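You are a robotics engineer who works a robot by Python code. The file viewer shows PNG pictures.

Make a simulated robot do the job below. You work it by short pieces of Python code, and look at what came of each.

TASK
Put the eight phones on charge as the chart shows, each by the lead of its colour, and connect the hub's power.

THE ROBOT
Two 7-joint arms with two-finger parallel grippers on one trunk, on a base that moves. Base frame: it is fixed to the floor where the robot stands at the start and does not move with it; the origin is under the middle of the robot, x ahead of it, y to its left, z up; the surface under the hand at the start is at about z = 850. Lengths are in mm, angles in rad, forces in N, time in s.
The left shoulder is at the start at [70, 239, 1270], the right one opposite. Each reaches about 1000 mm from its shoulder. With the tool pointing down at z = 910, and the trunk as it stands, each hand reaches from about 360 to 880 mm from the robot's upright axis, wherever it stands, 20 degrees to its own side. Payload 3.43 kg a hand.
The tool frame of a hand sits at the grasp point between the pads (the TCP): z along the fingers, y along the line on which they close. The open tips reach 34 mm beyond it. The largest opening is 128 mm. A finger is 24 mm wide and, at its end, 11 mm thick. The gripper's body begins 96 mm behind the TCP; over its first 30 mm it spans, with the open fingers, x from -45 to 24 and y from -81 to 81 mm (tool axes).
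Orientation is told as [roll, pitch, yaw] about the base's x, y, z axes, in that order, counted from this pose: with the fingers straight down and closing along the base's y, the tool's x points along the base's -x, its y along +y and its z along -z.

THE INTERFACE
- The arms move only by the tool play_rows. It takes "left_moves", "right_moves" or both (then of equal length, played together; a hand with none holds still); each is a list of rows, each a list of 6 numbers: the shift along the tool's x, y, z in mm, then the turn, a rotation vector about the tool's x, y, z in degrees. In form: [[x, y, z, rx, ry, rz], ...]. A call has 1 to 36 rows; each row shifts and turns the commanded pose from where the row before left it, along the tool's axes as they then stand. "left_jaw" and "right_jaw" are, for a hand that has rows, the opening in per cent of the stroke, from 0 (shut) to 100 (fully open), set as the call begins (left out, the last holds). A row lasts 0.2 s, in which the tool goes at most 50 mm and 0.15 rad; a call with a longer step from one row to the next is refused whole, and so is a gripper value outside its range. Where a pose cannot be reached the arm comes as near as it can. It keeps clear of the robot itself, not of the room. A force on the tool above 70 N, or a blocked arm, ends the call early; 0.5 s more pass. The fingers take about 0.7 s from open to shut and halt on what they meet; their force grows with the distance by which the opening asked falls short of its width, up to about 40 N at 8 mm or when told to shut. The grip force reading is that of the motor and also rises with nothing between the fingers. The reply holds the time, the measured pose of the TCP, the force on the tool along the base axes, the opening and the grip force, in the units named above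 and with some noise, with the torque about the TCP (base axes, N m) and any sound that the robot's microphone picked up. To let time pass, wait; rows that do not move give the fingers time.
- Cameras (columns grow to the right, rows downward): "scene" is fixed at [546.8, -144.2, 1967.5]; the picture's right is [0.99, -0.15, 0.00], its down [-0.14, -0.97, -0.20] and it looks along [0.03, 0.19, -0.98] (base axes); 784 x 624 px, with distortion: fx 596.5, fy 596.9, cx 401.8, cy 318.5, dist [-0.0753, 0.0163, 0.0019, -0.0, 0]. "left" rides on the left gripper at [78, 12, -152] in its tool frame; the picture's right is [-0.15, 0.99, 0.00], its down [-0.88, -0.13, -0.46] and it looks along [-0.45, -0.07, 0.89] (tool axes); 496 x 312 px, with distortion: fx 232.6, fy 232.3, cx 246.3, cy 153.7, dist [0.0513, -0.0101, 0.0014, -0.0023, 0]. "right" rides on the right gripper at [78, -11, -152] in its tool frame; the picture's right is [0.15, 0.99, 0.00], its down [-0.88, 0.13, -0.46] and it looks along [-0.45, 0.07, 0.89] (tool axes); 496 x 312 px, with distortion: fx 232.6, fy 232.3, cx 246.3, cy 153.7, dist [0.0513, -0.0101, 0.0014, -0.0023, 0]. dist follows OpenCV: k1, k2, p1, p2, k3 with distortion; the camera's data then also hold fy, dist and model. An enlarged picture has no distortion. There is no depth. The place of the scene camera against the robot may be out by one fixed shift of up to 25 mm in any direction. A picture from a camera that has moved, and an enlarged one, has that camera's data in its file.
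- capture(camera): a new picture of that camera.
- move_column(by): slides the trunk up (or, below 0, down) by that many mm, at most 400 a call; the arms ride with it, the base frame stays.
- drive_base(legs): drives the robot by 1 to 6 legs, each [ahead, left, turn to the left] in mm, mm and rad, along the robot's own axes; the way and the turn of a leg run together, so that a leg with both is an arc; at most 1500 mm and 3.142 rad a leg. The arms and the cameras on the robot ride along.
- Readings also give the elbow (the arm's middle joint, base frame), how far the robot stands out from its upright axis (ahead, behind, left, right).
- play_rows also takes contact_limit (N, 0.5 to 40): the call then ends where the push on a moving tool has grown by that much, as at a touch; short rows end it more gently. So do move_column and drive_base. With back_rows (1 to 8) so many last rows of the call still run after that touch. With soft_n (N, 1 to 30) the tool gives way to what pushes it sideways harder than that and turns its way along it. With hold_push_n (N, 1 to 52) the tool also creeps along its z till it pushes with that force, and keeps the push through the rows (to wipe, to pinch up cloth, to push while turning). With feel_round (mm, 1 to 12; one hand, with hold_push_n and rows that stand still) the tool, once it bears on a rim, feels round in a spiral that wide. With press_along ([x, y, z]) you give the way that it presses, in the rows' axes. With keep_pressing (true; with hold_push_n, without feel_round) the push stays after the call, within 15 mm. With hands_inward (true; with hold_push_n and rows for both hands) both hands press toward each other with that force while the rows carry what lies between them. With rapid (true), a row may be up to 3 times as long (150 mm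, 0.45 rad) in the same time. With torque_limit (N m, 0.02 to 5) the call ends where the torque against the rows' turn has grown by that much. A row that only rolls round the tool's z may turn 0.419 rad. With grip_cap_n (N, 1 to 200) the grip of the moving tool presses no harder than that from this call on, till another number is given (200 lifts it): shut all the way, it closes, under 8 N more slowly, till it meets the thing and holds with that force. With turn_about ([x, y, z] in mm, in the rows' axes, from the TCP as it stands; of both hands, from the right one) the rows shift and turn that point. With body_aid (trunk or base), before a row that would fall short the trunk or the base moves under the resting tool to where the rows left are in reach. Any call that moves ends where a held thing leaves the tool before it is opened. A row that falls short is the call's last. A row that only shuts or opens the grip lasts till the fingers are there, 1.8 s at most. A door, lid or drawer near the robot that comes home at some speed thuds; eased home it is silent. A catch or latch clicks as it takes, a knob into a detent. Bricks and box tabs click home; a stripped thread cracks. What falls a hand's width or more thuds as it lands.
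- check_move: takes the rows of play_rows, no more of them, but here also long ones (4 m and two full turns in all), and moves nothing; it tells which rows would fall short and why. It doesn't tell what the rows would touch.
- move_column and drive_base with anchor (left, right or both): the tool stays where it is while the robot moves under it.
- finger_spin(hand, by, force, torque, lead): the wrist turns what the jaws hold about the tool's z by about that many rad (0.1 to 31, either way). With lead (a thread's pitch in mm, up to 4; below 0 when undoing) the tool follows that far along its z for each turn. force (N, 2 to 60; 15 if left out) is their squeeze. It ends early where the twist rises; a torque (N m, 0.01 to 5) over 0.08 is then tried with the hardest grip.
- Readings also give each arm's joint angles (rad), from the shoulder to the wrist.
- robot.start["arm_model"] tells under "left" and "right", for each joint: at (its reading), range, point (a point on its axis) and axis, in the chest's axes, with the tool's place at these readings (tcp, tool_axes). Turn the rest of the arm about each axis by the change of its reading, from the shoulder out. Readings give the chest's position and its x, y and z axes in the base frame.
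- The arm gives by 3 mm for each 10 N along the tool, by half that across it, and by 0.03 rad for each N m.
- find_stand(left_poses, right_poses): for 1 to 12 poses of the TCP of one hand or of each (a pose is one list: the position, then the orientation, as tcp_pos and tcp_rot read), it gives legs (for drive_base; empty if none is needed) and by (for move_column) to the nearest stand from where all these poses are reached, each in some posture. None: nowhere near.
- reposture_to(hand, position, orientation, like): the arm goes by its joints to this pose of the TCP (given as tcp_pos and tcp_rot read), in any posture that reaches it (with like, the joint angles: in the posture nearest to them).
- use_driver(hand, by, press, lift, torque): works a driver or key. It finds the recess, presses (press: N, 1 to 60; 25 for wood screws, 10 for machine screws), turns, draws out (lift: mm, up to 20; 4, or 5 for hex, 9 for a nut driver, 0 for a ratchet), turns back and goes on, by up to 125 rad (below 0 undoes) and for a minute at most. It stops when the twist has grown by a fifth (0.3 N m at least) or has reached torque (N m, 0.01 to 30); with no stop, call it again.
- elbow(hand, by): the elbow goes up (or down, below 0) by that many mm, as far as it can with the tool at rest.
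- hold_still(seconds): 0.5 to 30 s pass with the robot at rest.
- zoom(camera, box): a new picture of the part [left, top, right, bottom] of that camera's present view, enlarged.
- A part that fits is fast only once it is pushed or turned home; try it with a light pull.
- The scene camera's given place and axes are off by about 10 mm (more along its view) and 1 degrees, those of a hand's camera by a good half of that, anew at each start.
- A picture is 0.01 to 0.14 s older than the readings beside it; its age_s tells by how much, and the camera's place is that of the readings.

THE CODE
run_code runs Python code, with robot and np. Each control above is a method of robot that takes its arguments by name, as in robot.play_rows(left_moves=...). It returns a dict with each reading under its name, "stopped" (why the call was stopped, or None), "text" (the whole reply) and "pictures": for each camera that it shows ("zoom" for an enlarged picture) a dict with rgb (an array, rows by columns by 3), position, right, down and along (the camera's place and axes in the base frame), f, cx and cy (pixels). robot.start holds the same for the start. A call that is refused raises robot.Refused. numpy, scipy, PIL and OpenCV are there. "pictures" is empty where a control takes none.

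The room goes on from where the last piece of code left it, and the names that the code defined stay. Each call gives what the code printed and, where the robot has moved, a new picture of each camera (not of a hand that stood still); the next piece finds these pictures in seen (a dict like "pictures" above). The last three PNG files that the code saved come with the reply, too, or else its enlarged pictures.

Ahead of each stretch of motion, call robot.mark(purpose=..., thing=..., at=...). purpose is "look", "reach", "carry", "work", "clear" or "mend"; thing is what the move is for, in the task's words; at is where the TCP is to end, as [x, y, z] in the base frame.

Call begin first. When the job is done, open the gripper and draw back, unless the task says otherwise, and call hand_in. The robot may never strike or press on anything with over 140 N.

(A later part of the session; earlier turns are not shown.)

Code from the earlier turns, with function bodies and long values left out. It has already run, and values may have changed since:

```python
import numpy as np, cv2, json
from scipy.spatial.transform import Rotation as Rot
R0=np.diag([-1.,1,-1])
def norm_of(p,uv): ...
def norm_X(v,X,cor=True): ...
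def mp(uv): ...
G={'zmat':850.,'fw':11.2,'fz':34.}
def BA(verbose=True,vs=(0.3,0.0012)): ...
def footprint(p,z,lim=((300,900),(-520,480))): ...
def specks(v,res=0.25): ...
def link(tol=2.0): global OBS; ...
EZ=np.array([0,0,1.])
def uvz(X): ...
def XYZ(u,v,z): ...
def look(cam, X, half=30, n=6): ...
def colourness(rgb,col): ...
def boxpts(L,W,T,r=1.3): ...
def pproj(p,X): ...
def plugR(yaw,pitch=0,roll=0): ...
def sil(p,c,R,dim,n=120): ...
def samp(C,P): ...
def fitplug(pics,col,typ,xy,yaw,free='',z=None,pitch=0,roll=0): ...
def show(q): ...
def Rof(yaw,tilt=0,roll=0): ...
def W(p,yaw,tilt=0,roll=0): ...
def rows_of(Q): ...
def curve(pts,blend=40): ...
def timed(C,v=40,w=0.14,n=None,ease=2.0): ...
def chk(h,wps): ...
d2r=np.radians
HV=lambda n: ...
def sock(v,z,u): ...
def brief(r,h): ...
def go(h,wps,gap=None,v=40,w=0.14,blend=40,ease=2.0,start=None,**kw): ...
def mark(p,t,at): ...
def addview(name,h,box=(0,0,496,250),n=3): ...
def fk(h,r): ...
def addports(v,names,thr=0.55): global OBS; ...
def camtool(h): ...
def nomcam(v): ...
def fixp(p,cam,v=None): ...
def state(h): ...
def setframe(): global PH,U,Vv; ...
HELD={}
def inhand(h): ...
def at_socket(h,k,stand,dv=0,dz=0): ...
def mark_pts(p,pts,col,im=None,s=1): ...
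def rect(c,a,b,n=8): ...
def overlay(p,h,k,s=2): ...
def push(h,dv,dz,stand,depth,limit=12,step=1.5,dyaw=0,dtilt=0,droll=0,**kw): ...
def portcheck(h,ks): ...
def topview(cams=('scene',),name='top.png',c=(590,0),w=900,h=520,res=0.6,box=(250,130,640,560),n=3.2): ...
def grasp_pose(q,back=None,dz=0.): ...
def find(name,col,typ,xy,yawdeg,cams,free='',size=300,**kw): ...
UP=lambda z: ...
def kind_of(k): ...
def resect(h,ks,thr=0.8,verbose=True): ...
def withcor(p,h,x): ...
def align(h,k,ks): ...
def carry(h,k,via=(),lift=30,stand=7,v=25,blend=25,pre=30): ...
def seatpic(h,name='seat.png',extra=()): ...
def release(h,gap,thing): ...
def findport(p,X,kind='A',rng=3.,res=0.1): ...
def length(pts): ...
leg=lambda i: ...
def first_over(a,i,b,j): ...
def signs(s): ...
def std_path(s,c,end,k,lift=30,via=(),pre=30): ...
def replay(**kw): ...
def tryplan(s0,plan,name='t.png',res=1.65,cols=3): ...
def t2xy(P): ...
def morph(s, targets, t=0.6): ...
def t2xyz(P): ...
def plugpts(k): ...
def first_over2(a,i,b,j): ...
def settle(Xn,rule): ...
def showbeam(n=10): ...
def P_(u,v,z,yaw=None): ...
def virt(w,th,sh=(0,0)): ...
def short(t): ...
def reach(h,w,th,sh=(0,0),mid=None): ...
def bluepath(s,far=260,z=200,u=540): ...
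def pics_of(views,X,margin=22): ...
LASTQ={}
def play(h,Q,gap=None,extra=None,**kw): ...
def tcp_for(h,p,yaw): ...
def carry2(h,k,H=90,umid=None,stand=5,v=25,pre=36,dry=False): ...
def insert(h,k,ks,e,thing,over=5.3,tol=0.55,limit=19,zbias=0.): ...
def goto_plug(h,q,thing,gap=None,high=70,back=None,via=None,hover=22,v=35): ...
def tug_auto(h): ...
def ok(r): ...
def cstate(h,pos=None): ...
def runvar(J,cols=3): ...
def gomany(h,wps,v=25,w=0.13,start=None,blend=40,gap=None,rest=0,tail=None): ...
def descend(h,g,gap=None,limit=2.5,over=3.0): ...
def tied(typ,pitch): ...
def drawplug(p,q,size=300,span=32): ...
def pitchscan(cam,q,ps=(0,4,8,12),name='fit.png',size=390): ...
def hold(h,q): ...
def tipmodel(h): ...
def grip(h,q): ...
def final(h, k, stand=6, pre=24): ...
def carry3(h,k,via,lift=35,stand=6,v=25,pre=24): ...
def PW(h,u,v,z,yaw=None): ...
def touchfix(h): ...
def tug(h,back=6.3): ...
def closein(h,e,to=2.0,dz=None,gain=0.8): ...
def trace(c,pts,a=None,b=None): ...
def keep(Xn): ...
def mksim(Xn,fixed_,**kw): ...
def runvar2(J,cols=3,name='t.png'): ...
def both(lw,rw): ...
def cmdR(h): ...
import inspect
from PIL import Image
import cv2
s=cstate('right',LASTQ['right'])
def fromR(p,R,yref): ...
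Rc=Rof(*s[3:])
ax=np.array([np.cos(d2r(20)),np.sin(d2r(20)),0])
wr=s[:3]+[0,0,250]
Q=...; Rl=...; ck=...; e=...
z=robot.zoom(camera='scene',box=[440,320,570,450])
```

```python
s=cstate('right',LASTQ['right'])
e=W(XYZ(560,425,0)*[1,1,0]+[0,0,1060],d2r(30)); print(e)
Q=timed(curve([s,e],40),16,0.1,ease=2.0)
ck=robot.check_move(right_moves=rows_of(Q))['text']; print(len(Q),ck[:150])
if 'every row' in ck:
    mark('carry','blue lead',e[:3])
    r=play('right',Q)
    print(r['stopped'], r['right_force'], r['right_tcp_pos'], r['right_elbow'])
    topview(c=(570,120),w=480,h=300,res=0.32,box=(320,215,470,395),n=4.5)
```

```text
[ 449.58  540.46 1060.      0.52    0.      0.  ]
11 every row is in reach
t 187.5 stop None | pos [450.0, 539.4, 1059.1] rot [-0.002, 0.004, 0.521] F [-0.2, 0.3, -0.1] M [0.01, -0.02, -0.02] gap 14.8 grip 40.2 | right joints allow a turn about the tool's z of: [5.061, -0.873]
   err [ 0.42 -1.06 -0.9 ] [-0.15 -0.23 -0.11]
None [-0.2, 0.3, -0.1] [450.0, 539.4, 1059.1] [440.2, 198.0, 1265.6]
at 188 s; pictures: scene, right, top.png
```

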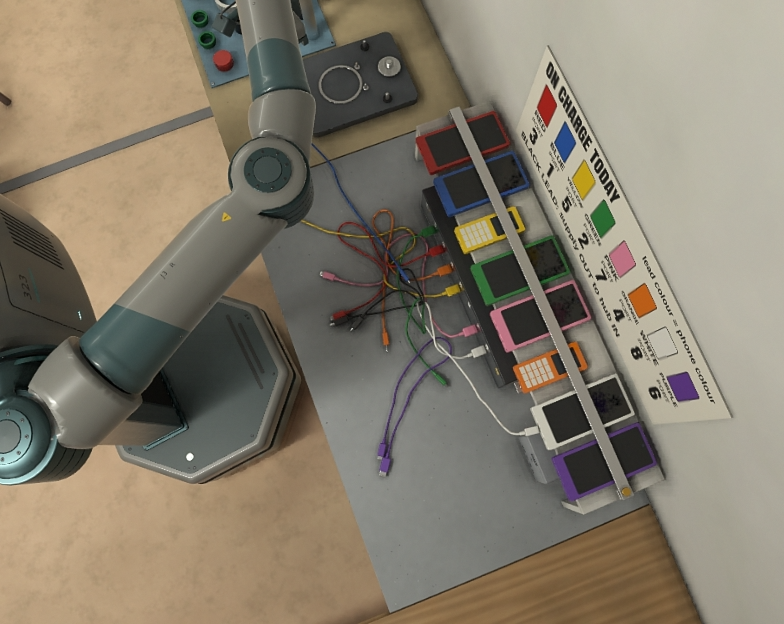

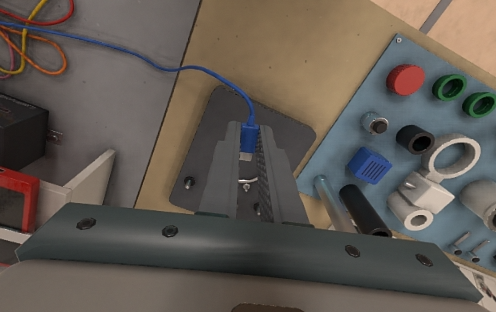

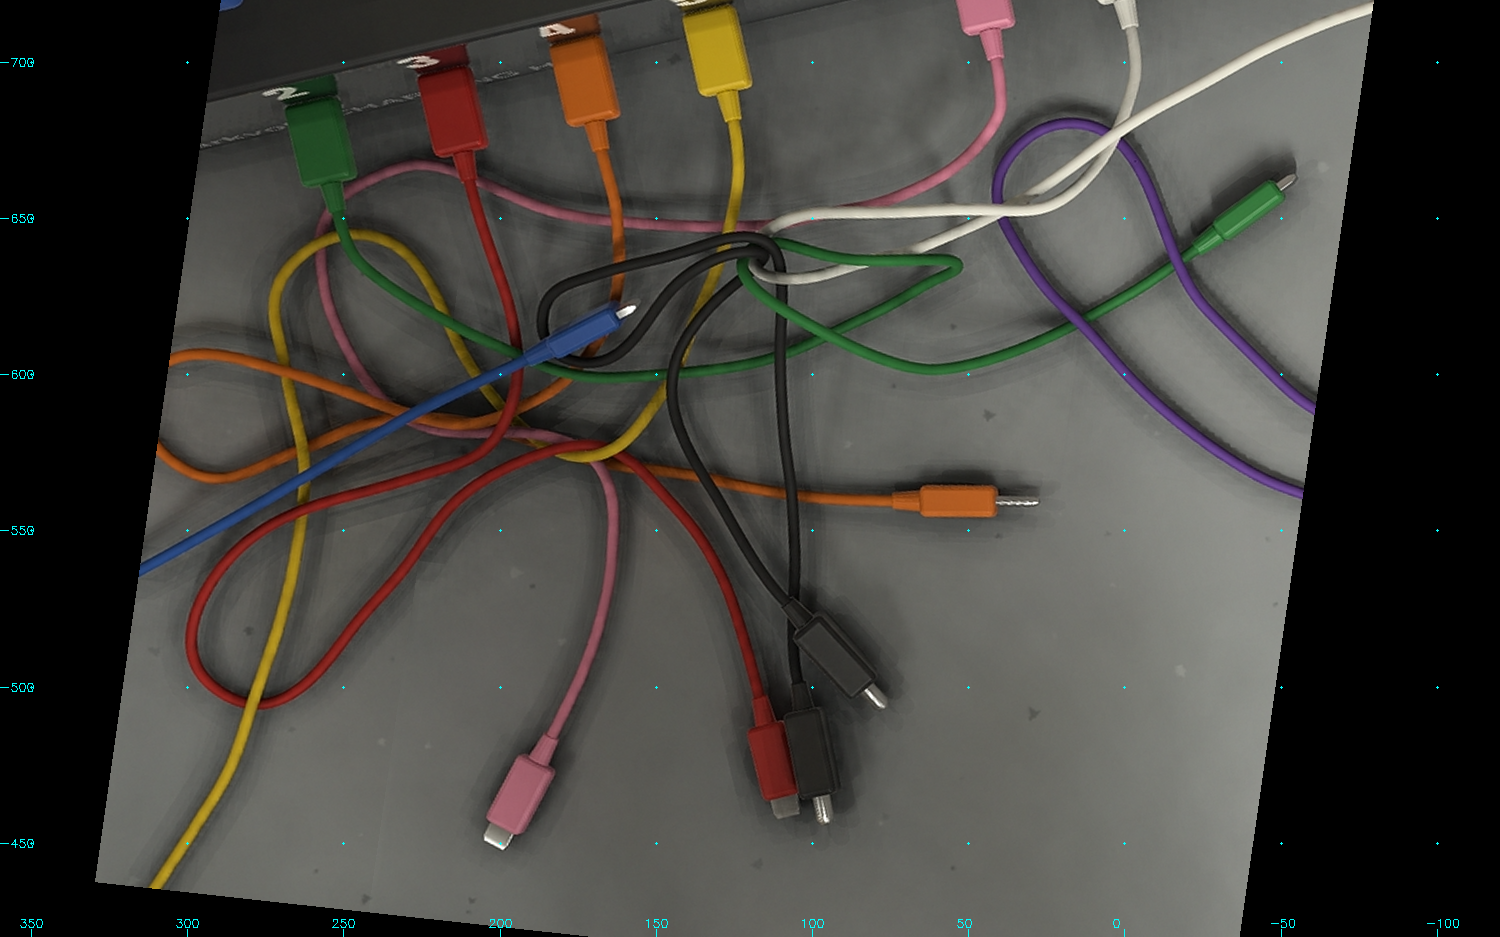

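```python
z=robot.zoom(camera='scene',box=[385,258,430,303])
Image.fromarray(np.clip(255*(z['pictures']['zoom']['rgb']/255.)**0.7,0,255).astype(np.uint8)).rotate(90,expand=True).resize((945,1176),Image.LANCZOS).save('z2.png')
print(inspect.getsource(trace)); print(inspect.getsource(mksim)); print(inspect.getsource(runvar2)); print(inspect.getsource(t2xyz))
import ropesim as rs, ropeplan as rp
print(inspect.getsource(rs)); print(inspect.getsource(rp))
```

```text
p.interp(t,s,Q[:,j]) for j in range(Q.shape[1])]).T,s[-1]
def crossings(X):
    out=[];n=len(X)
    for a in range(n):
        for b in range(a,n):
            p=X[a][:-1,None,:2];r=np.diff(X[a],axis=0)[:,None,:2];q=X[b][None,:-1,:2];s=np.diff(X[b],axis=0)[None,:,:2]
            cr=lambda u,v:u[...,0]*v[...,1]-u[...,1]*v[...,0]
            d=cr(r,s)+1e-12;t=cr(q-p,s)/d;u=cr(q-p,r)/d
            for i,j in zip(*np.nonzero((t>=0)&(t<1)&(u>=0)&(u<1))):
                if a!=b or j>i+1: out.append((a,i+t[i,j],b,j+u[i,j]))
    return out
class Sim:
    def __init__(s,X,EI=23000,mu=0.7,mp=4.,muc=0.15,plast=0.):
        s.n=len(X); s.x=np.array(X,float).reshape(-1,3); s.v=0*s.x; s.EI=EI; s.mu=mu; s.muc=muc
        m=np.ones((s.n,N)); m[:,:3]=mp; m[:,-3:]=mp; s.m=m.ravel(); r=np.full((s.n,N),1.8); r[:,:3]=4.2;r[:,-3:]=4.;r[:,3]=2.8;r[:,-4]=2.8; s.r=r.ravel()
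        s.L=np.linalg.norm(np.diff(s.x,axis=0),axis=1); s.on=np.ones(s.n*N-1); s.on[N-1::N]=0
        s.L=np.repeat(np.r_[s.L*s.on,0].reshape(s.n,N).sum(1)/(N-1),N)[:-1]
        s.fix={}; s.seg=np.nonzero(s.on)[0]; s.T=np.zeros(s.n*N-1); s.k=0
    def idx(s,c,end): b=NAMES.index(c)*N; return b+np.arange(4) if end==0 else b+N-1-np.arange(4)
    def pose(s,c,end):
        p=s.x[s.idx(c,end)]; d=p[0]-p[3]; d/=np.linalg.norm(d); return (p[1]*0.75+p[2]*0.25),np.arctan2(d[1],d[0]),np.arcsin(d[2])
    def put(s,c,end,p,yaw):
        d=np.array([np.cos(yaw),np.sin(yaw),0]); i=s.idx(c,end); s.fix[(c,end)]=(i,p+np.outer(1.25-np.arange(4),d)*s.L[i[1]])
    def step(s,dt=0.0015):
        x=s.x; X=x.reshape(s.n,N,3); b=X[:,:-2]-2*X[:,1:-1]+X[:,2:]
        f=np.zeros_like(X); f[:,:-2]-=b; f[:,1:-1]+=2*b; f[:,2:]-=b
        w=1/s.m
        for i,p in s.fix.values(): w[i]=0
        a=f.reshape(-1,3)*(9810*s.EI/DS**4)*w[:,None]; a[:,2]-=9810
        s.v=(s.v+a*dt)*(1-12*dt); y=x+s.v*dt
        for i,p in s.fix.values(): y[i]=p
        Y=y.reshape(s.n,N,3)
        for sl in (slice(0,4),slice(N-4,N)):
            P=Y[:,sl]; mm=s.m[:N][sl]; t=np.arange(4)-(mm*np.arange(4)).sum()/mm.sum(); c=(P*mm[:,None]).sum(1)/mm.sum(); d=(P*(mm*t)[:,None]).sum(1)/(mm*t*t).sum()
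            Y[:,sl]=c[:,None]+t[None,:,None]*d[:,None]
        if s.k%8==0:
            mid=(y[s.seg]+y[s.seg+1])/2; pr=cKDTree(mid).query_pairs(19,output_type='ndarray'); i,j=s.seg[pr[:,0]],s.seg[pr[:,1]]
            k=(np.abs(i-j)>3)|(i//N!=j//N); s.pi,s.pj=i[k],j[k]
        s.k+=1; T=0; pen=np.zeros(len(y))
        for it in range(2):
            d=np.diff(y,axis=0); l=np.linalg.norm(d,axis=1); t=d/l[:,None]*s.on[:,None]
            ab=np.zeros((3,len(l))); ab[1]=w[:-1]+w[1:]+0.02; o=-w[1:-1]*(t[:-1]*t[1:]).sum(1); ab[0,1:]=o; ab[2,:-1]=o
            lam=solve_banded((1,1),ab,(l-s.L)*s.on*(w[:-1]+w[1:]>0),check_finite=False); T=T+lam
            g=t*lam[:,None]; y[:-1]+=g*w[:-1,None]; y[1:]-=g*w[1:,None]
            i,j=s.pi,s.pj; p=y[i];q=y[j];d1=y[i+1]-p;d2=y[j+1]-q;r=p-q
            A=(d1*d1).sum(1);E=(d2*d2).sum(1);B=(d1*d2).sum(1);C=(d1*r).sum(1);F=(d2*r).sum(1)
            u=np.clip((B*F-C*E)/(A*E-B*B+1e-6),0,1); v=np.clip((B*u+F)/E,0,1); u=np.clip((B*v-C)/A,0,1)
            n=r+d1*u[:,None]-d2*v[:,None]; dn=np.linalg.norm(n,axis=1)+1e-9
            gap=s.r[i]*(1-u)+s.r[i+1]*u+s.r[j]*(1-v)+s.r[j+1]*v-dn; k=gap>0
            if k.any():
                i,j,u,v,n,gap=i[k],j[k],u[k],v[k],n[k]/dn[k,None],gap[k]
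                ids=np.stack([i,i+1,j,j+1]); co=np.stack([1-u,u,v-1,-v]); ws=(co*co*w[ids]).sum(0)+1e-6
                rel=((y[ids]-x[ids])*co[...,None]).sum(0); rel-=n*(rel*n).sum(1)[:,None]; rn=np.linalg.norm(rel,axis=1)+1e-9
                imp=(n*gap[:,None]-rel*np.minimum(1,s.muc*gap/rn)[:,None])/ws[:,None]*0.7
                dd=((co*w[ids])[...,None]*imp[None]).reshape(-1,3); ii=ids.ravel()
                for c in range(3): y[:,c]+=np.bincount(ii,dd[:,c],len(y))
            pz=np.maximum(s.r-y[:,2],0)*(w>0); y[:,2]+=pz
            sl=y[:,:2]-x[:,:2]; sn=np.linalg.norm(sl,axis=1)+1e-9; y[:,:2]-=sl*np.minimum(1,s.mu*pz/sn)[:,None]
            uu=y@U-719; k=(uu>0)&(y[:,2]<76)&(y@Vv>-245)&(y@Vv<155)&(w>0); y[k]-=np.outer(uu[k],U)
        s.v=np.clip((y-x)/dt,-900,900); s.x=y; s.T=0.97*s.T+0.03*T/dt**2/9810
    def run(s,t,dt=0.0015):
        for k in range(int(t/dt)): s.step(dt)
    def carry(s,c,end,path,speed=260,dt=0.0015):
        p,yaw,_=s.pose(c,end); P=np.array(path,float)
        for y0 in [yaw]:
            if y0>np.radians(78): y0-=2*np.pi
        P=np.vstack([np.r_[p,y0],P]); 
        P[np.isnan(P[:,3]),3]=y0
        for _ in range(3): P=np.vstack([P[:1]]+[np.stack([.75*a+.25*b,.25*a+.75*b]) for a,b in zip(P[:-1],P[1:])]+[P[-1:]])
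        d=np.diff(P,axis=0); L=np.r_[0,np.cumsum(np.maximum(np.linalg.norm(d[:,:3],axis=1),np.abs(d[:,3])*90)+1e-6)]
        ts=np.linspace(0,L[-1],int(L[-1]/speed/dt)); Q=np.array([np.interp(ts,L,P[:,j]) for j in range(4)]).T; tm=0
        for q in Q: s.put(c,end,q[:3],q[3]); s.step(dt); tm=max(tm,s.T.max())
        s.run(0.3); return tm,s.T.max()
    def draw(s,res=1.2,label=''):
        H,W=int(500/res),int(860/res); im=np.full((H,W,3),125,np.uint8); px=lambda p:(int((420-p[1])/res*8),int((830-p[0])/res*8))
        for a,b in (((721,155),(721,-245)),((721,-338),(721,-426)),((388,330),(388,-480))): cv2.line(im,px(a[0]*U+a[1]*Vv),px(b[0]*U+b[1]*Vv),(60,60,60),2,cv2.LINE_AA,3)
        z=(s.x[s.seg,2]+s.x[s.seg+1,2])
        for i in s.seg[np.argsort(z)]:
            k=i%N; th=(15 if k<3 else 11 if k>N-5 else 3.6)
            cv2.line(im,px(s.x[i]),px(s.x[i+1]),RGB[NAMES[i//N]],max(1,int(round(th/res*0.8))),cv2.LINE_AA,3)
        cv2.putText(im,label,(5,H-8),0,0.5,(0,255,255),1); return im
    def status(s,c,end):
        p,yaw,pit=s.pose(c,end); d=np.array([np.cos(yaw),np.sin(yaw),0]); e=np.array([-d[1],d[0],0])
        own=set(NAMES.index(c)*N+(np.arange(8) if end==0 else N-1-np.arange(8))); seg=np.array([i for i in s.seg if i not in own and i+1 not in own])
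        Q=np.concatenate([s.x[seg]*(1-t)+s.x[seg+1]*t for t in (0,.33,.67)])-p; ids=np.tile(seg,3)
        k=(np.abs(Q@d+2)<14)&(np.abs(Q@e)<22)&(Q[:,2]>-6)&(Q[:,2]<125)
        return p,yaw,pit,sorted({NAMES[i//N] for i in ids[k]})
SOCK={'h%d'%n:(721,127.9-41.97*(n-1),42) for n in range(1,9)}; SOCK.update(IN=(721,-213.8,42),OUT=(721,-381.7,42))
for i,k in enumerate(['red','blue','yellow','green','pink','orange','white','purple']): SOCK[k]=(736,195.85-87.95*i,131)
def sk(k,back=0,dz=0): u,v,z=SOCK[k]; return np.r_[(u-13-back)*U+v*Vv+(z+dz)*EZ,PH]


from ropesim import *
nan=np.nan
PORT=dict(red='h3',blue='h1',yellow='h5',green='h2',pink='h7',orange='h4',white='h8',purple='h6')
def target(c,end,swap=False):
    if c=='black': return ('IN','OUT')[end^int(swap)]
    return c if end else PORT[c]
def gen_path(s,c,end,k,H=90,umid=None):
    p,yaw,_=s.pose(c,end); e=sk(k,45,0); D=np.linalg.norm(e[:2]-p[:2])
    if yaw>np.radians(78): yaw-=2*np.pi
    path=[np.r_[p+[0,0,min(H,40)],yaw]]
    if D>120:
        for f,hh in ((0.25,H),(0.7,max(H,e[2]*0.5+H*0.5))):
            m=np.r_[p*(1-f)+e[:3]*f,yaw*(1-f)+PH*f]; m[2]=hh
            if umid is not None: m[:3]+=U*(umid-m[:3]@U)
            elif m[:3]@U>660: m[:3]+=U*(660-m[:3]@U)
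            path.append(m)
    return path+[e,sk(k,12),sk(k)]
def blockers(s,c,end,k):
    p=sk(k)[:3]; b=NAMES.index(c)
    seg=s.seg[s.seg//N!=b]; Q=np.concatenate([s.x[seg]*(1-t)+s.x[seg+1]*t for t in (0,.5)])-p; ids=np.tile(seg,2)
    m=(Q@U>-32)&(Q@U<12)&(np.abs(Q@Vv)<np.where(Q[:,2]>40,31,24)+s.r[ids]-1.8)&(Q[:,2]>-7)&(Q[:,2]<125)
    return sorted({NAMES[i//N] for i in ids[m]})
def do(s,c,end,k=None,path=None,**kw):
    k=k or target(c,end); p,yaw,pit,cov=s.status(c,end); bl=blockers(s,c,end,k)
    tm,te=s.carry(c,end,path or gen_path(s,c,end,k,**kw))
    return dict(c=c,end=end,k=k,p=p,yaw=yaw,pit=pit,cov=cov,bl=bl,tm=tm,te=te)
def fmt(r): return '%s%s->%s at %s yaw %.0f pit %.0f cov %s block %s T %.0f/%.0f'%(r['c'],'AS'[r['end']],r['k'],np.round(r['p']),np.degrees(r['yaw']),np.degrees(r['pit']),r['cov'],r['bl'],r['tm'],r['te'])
at 188 s; pictures: z2.png
```

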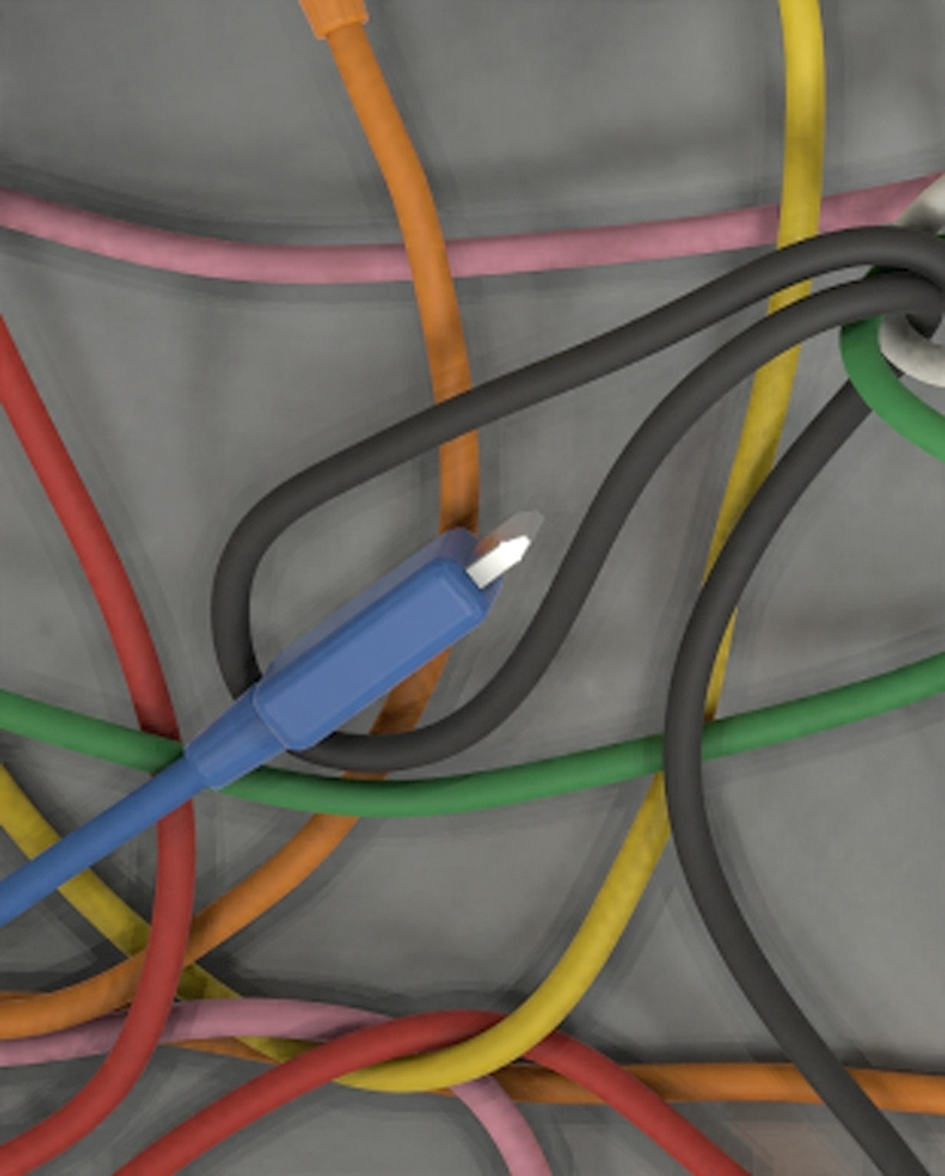

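```python
import ropesim as rs, ropeplan as rp, time
print(rs.NAMES, rs.N, rs.DS, HELD['right']['c'], HELD['right']['tilt'])
def one(X,EI=40000,mu=0.7):
    s=rs.Sim([X],EI=EI,mu=mu); return s
def putA(s,p,yaw):
    d=np.array([np.cos(yaw),np.sin(yaw),0]); i=np.arange(4); s.fix[0]=(i,p+np.outer(1.25-np.arange(4),d)*s.L[1])
def plugc(st): return st[:3]+Rof(*st[3:])@HELD['right']['c']-[0,0,G['zmat']]
def runQ(s,Q,dt=0.0015,per=0.12,rec=None):
    for a,b in zip(Q[:-1],Q[1:]):
        n=int(per/dt)
        for k in range(n):
            st=a+(b-a)*(k+1)/n; putA(s,plugc(st),st[3]); s.step(dt)
        if rec is not None: rec.append(s.x.copy())
s0=cstate('right',LASTQ['right']); pA=plugc(s0); d=np.array([np.cos(s0[3]),np.sin(s0[3]),0])
pts=np.array([pA+12*d,pA-30*d,pA-55*d+[10,-30,-40],[470,400,40],[530,310,8],[596,190,8],[612,163,8]])
from scipy.interpolate import CubicSpline
L=np.r_[0,np.cumsum(np.linalg.norm(np.diff(pts,axis=0),axis=1))]; P=CubicSpline(L,pts)(np.linspace(0,L[-1],400)); l=np.r_[0,np.cumsum(np.linalg.norm(np.diff(P,axis=0),axis=1))]; print(l[-1])
X=np.array([np.interp(np.linspace(0,l[-1],rs.N),l,P[:,j]) for j in range(3)]).T
sb=one(X); sb.L[:]=562/(rs.N-1); putA(sb,pA,s0[3]); sb.run(0.5); print(sb.x[-2])
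top=W([610,245,1425],d2r(25))
Qup=timed(curve([s0,W([500,440,1200],d2r(30)),W([590,280,1320],d2r(27)),top],60),30,0.1); print(len(Qup))
print(robot.check_move(right_moves=rows_of(Qup))['text'])
import copy
rec=[]; sb1=copy.deepcopy(sb); runQ(sb1,Qup,per=0.2,rec=rec); sb1.run(0.5)
for q,x in zip(Qup[1:],rec): print(q[:3].round(),x[-1].round(),x[-4].round())
print(sb1.x[-1])
```

```text
['orange', 'red', 'pink', 'yellow', 'white', 'black', 'green', 'blue', 'purple'] 58 10.0 [-1.02 -0.1  31.78] 0.002
531.0437757299782
[616.89 166.99   4.  ]
20
every row is in reach
[ 452.  536. 1066.] [622. 159.   4.] [607. 184.   4.]
[ 458.  524. 1083.] [622. 159.   4.] [607. 185.   4.]
[ 466.  507. 1106.] [621. 159.   4.] [607. 185.   4.]
[ 475.  490. 1130.] [621. 160.   4.] [606. 185.   4.]
[ 483.  474. 1153.] [621. 160.   4.] [606. 186.   4.]
[ 492.  456. 1175.] [621. 161.   4.] [606. 186.   4.]
[ 502.  438. 1196.] [620. 161.   4.] [605. 187.   4.]
[ 513.  418. 1215.] [620. 162.   4.] [605. 187.   4.]
[ 525.  396. 1233.] [620. 162.   4.] [605. 188.   4.]
[ 537.  375. 1249.] [619. 163.   4.] [605. 188.   4.]
[ 549.  353. 1265.] [619. 163.   4.] [604. 189.   4.]
[ 561.  331. 1282.] [619. 164.   4.] [604. 189.   4.]
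[ 573.  310. 1299.] [619. 164.   4.] [604. 190.   4.]
[ 584.  291. 1319.] [618. 164.   4.] [604. 190.   4.]
[ 593.  275. 1343.] [618. 165.   4.] [603. 191.   4.]
[ 599.  264. 1369.] [618. 166.   4.] [604. 192.   7.]
[ 605.  254. 1397.] [617. 168.   4.] [608. 187.  25.]
[ 609.  247. 1418.] [606. 194.   8.] [604. 197.  37.]
[ 610.  245. 1425.] [599. 212.  13.] [598. 213.  43.]
[592.81 228.21  12.73]
at 188 s; pictures: scene
```

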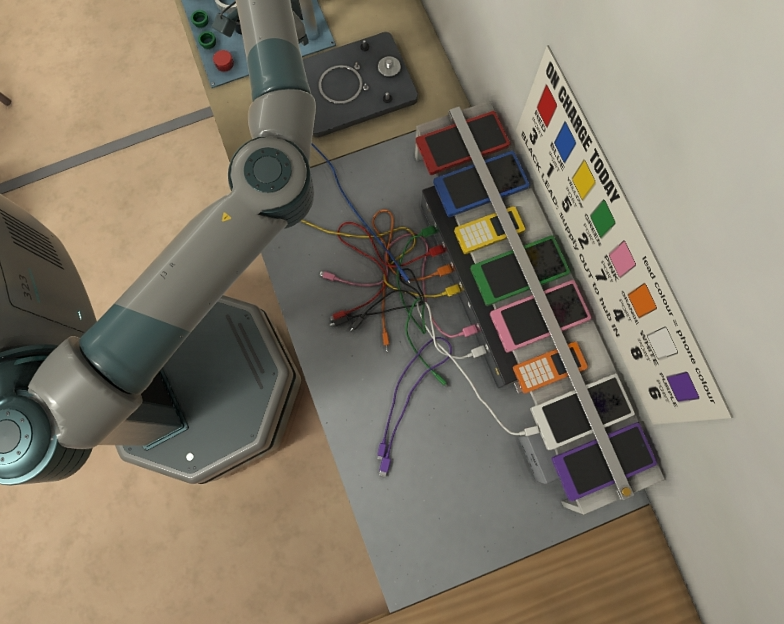

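```python
Qup=timed(curve([s0,W([500,440,1200],d2r(30)),W([600,260,1330],d2r(27)),W([618,220,1410],d2r(25)),W([612,232,1475],d2r(25))],60),27,0.1,ease=3); print(len(Qup))
ck=robot.check_move(right_moves=rows_of(Qup))['text']; print(ck)
if 'every row' in ck:
    mark('carry','blue lead',Qup[-1][:3])
    r=play('right',Qup)
    print(r['stopped'], r['right_force'], r['right_tcp_pos'], r['right_elbow'])
    topview(c=(570,120),w=480,h=300,res=0.32,box=(320,215,470,395),n=4.5)
```

```text
26
every row is in reach
t 193.8 stop None | pos [611.1, 229.5, 1475.6] rot [0.0, 0.002, 0.437] F [-0.7, 0.1, 0.4] M [0.03, 0.0, 0.0] gap 14.8 grip 40.1 | right joints allow a turn about the tool's z of: [5.76, -0.349]
   err [-0.9 -2.5  0.6] [ 0.04 -0.11  0.  ]
None [-0.7, 0.1, 0.4] [611.1, 229.5, 1475.6] [425.0, -13.5, 1555.5]
at 194 s; pictures: scene, right, top.png
```

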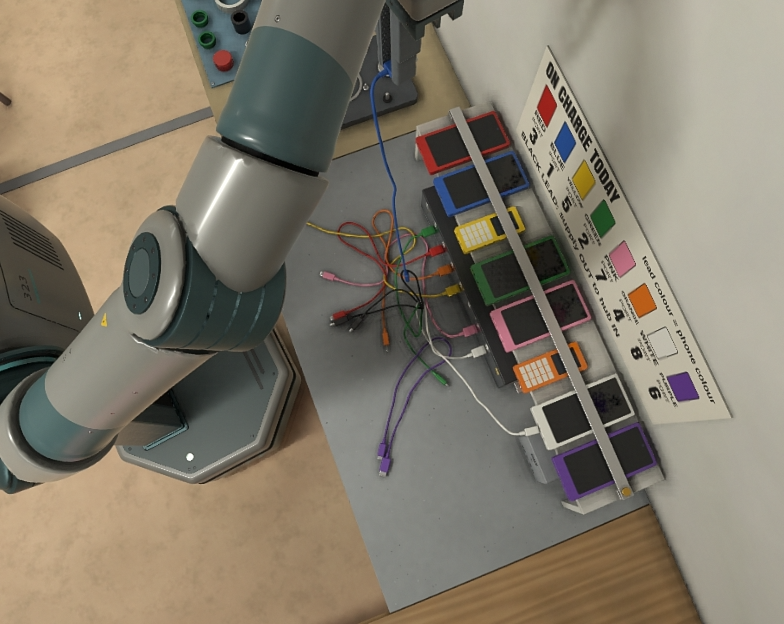

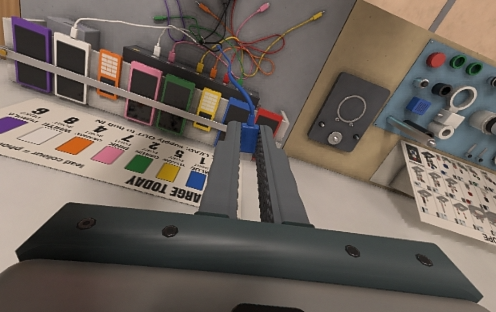

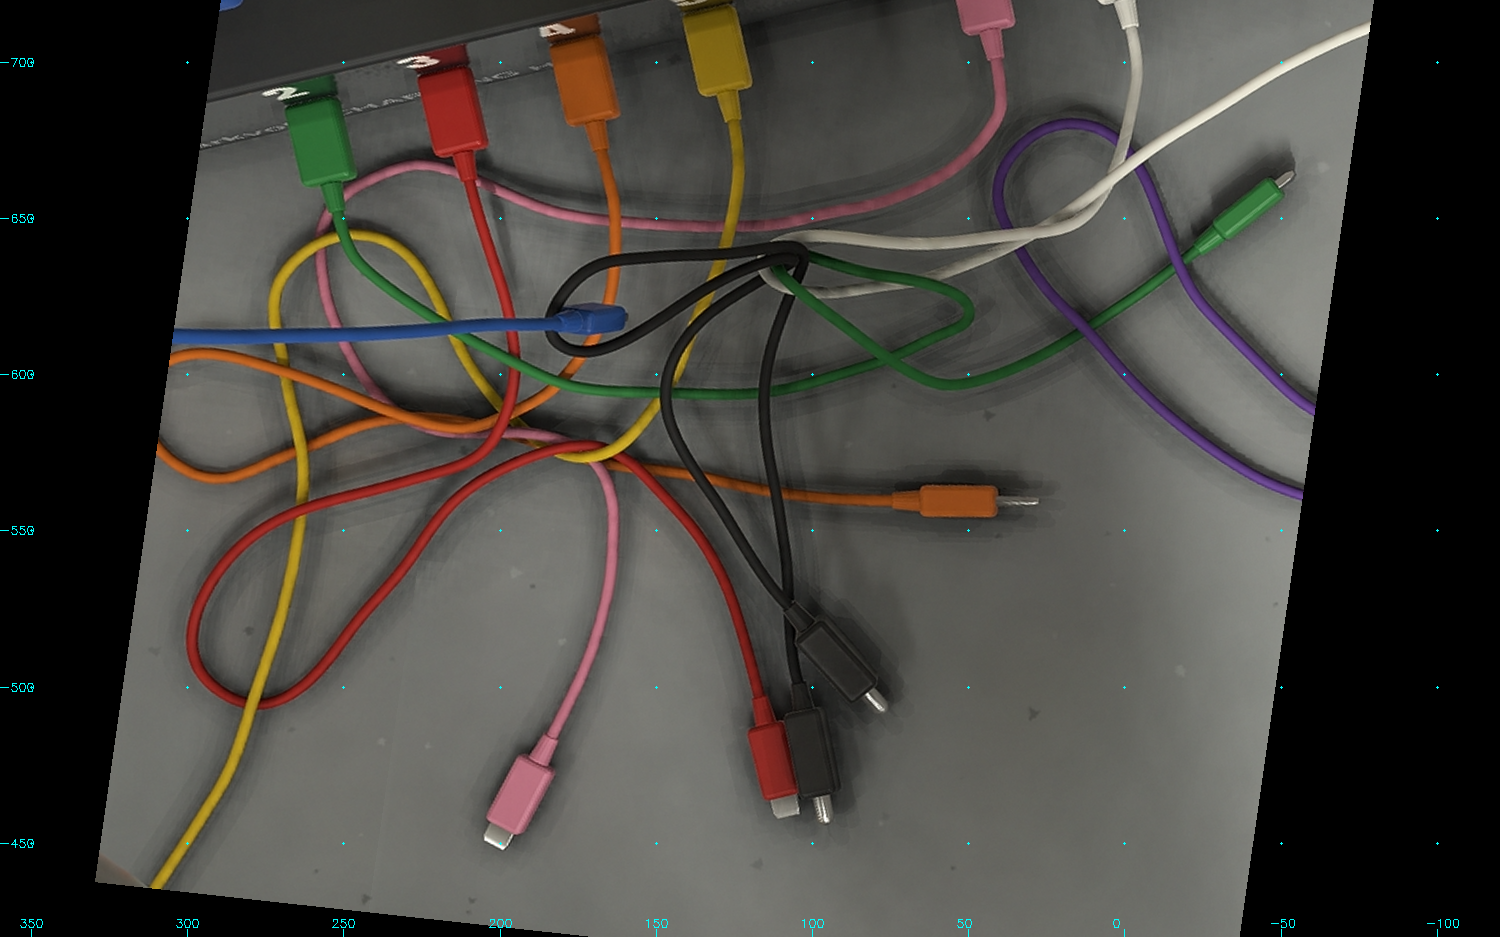

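```python
zs=robot.zoom(camera='scene',box=[385,250,435,300])['pictures']['zoom']
Image.fromarray(np.clip(255*(zs['rgb']/255.)**0.7,0,255).astype(np.uint8)).save('z1.png')
zr=robot.zoom(camera='right',box=[175,5,265,95])['pictures']['zoom']
Image.fromarray(np.clip(255*(zr['rgb']/255.)**0.7,0,255).astype(np.uint8)).resize((zr['rgb'].shape[1]*2,zr['rgb'].shape[0]*2),Image.LANCZOS).save('z2.png')
print(zs['rgb'].shape,zr['rgb'].shape)
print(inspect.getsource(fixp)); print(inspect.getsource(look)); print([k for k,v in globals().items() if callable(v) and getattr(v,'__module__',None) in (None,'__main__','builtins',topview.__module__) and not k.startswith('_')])
```

```text
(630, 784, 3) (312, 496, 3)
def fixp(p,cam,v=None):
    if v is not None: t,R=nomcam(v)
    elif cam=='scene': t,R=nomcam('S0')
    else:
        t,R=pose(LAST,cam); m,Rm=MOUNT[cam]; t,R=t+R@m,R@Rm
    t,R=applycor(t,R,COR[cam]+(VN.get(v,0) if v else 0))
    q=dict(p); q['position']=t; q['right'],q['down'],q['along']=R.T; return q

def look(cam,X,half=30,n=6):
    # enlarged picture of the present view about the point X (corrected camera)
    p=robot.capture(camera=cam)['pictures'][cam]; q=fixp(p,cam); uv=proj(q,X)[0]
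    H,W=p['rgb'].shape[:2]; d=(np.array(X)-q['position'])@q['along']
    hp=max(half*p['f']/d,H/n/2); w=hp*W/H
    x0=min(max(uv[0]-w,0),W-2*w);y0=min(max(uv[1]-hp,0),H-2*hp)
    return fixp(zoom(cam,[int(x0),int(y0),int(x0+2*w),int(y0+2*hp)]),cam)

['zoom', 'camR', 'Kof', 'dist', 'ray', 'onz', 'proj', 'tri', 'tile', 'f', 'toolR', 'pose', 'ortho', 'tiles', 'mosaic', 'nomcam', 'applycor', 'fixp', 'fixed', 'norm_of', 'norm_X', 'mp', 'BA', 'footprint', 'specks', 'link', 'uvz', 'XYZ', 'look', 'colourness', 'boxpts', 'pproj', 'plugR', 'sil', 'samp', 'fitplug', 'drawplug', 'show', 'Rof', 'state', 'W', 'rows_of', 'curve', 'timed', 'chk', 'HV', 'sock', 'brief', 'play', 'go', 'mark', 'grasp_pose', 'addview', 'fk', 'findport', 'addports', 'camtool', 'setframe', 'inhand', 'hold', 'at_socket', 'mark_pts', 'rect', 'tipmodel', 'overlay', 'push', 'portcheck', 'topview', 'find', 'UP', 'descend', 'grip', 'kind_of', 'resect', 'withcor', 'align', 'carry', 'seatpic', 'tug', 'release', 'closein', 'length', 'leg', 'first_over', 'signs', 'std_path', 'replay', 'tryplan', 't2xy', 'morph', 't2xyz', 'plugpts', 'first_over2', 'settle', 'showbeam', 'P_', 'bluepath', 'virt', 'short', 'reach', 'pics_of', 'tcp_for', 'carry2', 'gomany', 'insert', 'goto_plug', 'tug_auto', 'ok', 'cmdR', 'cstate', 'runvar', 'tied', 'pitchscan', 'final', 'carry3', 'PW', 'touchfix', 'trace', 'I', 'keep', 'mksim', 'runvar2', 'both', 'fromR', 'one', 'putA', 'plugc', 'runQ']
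at 194 s; pictures: z1.png, z2.png
```

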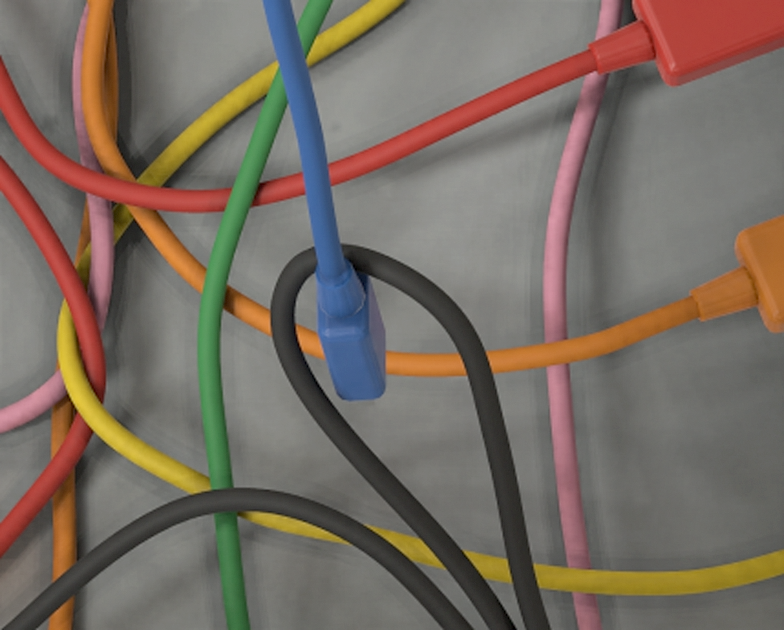

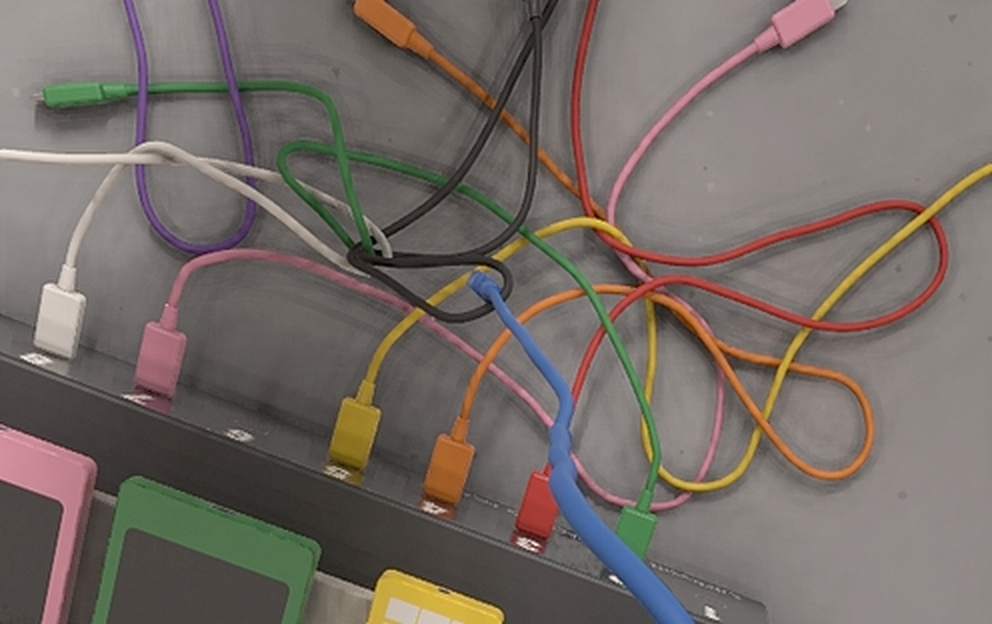

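```python
ps=fixp(zs,'scene'); pr=fixp(zr,'right')
def T2(a,b,sb=2):
    o=[];d=[]
    for p,uv in ((ps,a),(pr,np.array(b)/sb)):
        v=p['along']+p['right']*(uv[0]-p['cx'])/p['f']+p['down']*(uv[1]-p['cy'])/p['f']; o.append(np.array(p['position'])); d.append(v/np.linalg.norm(v))
    A=np.stack([d[0],-d[1]],1); t=np.linalg.lstsq(A,o[1]-o[0],rcond=None)[0]; P0,P1=o[0]+t[0]*d[0],o[1]+t[1]*d[1]
    return ((P0+P1)/2-[0,0,G['zmat']]).round(1),np.linalg.norm(P0-P1).round(1)
print('plug rear',T2((341,303),(486,288)))
print('plug front',T2((360,385),(477,277)))
print('loop end',T2((325,255),(507,283)), T2((350,254),(503,298)),T2((295,275),(503,270)))
print('orange relief',T2((697,305),(463,420)))
```

```text
plug rear (array([611.8, 143.8, 115.1]), np.float64(0.6))
plug front (array([613.3, 137.7,  92.2]), np.float64(0.6))
loop end (array([608.1, 149.8, 118.1]), np.float64(4.1)) (array([612.8, 150.9, 113.7]), np.float64(2.2)) (array([604.1, 146.5, 122.1]), np.float64(2.6))
orange relief (array([669.1, 157.4,  39.7]), np.float64(0.7))
at 194 s; pictures: none, as the robot has not moved
```

```python
s0=cstate('right',LASTQ['right'])
Q=timed(curve([s0,W([610,160,1445],d2r(25)),W([600,120,1415],d2r(25))],40),12,0.1,ease=2); print(len(Q))
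ck=robot.check_move(right_moves=rows_of(Q))['text']; print(ck)
def two(c,half=45):
    global ps,pr
    ps=look('scene',c,half); pr=look('right',c,half*1.3)
    g=lambda p,s:cv2.resize(np.clip(255*(p['rgb']/255.)**0.7,0,255).astype(np.uint8),None,fx=s,fy=s,interpolation=cv2.INTER_CUBIC)
    Image.fromarray(g(ps,1)).save('z1.png'); Image.fromarray(g(pr,2)).save('z2.png')
if 'every row' in ck:
    mark('mend','blue lead',Q[-1][:3])
    r=play('right',Q)
    print(r['stopped'], r['right_force'], r['right_tcp_pos'], r['right_elbow'])
    two([612,135,895],55)
```

```text
14
every row is in reach
t 196.9 stop None | pos [599.3, 117.0, 1414.9] rot [0.0, 0.002, 0.437] F [0.3, -0.1, -0.4] M [-0.03, 0.01, 0.01] gap 14.8 grip 40.0 | right joints allow a turn about the tool's z of: [5.76, -0.524]
   err [-0.7 -3.  -0.1] [ 0.04 -0.11  0.  ]
None [0.3, -0.1, -0.4] [599.3, 117.0, 1414.9] [445.4, -164.9, 1535.5]
at 197 s; pictures: scene, right, z1.png, z2.png
```

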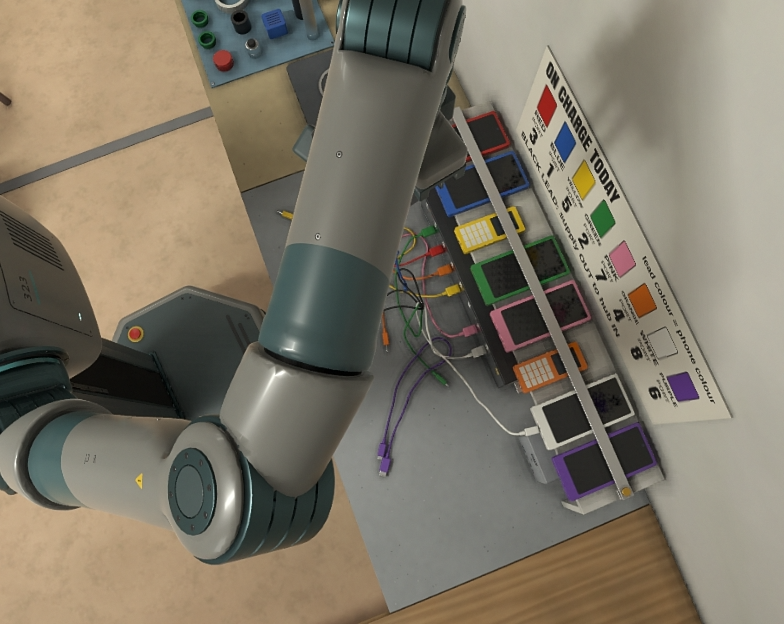

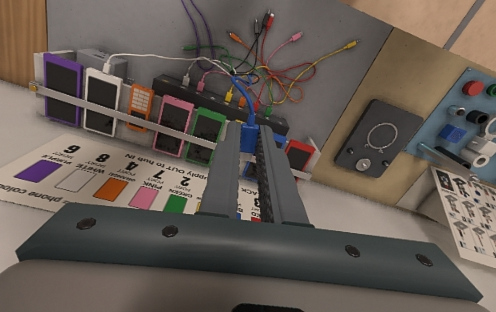

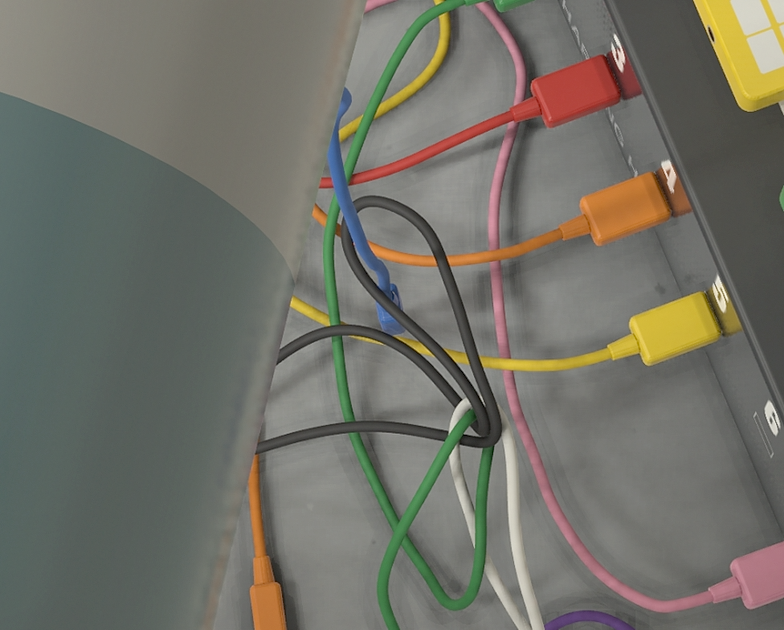

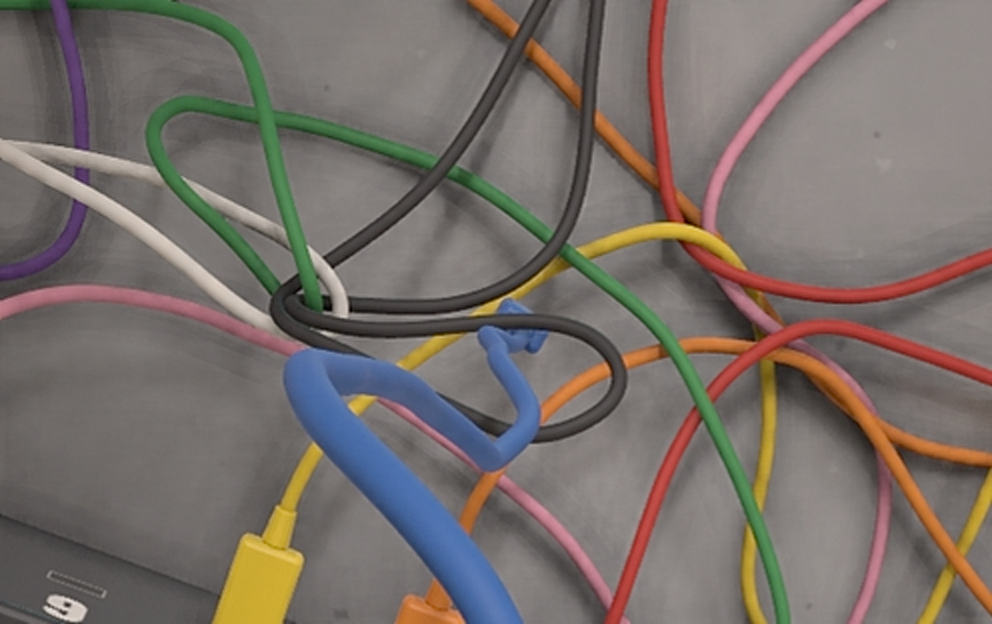

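```python
def two(c,half=45):
    global ps,pr
    ps=look('scene',c,half); pr=look('right',c,half*1.3)
    g=lambda p,s:cv2.resize(np.clip(255*(p['rgb']/255.)**0.7,0,255).astype(np.uint8),None,fx=s,fy=s,interpolation=cv2.INTER_CUBIC)
    Image.fromarray(g(ps,1)).save('z1.png'); Image.fromarray(g(pr,2)).save('z2.png')
def curve3(A,B,sb=2):
    # stereo of a curve: for each scene point of A the best match along the polyline B
    B=np.array(B,float); t=np.linspace(0,len(B)-1,300); Bi=np.array([np.interp(t,np.arange(len(B)),B[:,j]) for j in range(2)]).T
    for a in A:
        rr=[T2(a,b,sb) for b in Bi]; e=np.array([x[1] for x in rr]); k=[i for i in range(len(e)) if e[i]<=e[max(0,i-12):i+13].min() and e[i]<1.5]
        print(a,[tuple(rr[i][0]) for i in k][:: max(1,len(k)//3)])
B=[(290,315),(340,328),(420,328),(500,320),(560,322),(600,342),(620,378),(600,415),(545,436),(480,422),(420,390),(370,360),(300,330)]
curve3([(470,395),(430,345),(392,306),(360,270),(347,235),(370,200),(410,218),(440,260),(460,320),(485,390)],B)
print('plug rear',T2((388,295),(520,335)),'front',T2((392,328),(512,305)))
two([612,150,905],25)
```

```text
(470, 395) [(np.float64(627.0), np.float64(90.5), np.float64(119.2)), (np.float64(627.1), np.float64(90.9), np.float64(117.3)), (np.float64(627.3), np.float64(91.4), np.float64(115.3)), (np.float64(632.7), np.float64(111.5), np.float64(29.3)), (np.float64(669.2), np.float64(242.4), np.float64(-529.2))]
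(430, 345) [(np.float64(619.9), np.float64(117.5), np.float64(77.0)), (np.float64(620.0), np.float64(118.4), np.float64(73.4)), (np.float64(639.0), np.float64(202.9), np.float64(-263.7))]
(392, 306) [(np.float64(609.2), np.float64(125.6), np.float64(98.5)), (np.float64(617.7), np.float64(174.1), np.float64(-85.6)), (np.float64(618.0), np.float64(174.7), np.float64(-87.6))]
(360, 270) [(np.float64(600.7), np.float64(134.0), np.float64(113.3)), (np.float64(602.7), np.float64(148.0), np.float64(62.4))]
(347, 235) [(np.float64(594.5), np.float64(115.0), np.float64(218.6)), (np.float64(594.6), np.float64(115.7), np.float64(216.1)), (np.float64(599.2), np.float64(151.4), np.float64(91.4))]
(370, 200) [(np.float64(607.1), np.float64(157.2), np.float64(105.4)), (np.float64(598.5), np.float64(101.3), np.float64(294.0)), (np.float64(598.4), np.float64(100.9), np.float64(295.3))]
(410, 218) [(np.float64(618.9), np.float64(154.2), np.float64(90.6)), (np.float64(613.7), np.float64(127.5), np.float64(183.1)), (np.float64(613.5), np.float64(126.8), np.float64(185.4))]
(440, 260) [(np.float64(632.4), np.float64(168.3), np.float64(-12.6)), (np.float64(624.8), np.float64(134.7), np.float64(109.3)), (np.float64(624.5), np.float64(133.9), np.float64(112.2))]
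(460, 320) [(np.float64(651.2), np.float64(206.8), np.float64(-245.4)), (np.float64(629.0), np.float64(120.0), np.float64(92.5))]
(485, 390) [(np.float64(678.1), np.float64(248.6), np.float64(-549.4)), (np.float64(634.9), np.float64(103.1), np.float64(69.0)), (np.float64(634.6), np.float64(102.3), np.float64(72.2))]
plug rear (array([610.1, 137.8,  66.3]), np.float64(0.3)) front (array([610.7, 136.6,  28.5]), np.float64(1.5))
at 197 s; pictures: z1.png, z2.png
```

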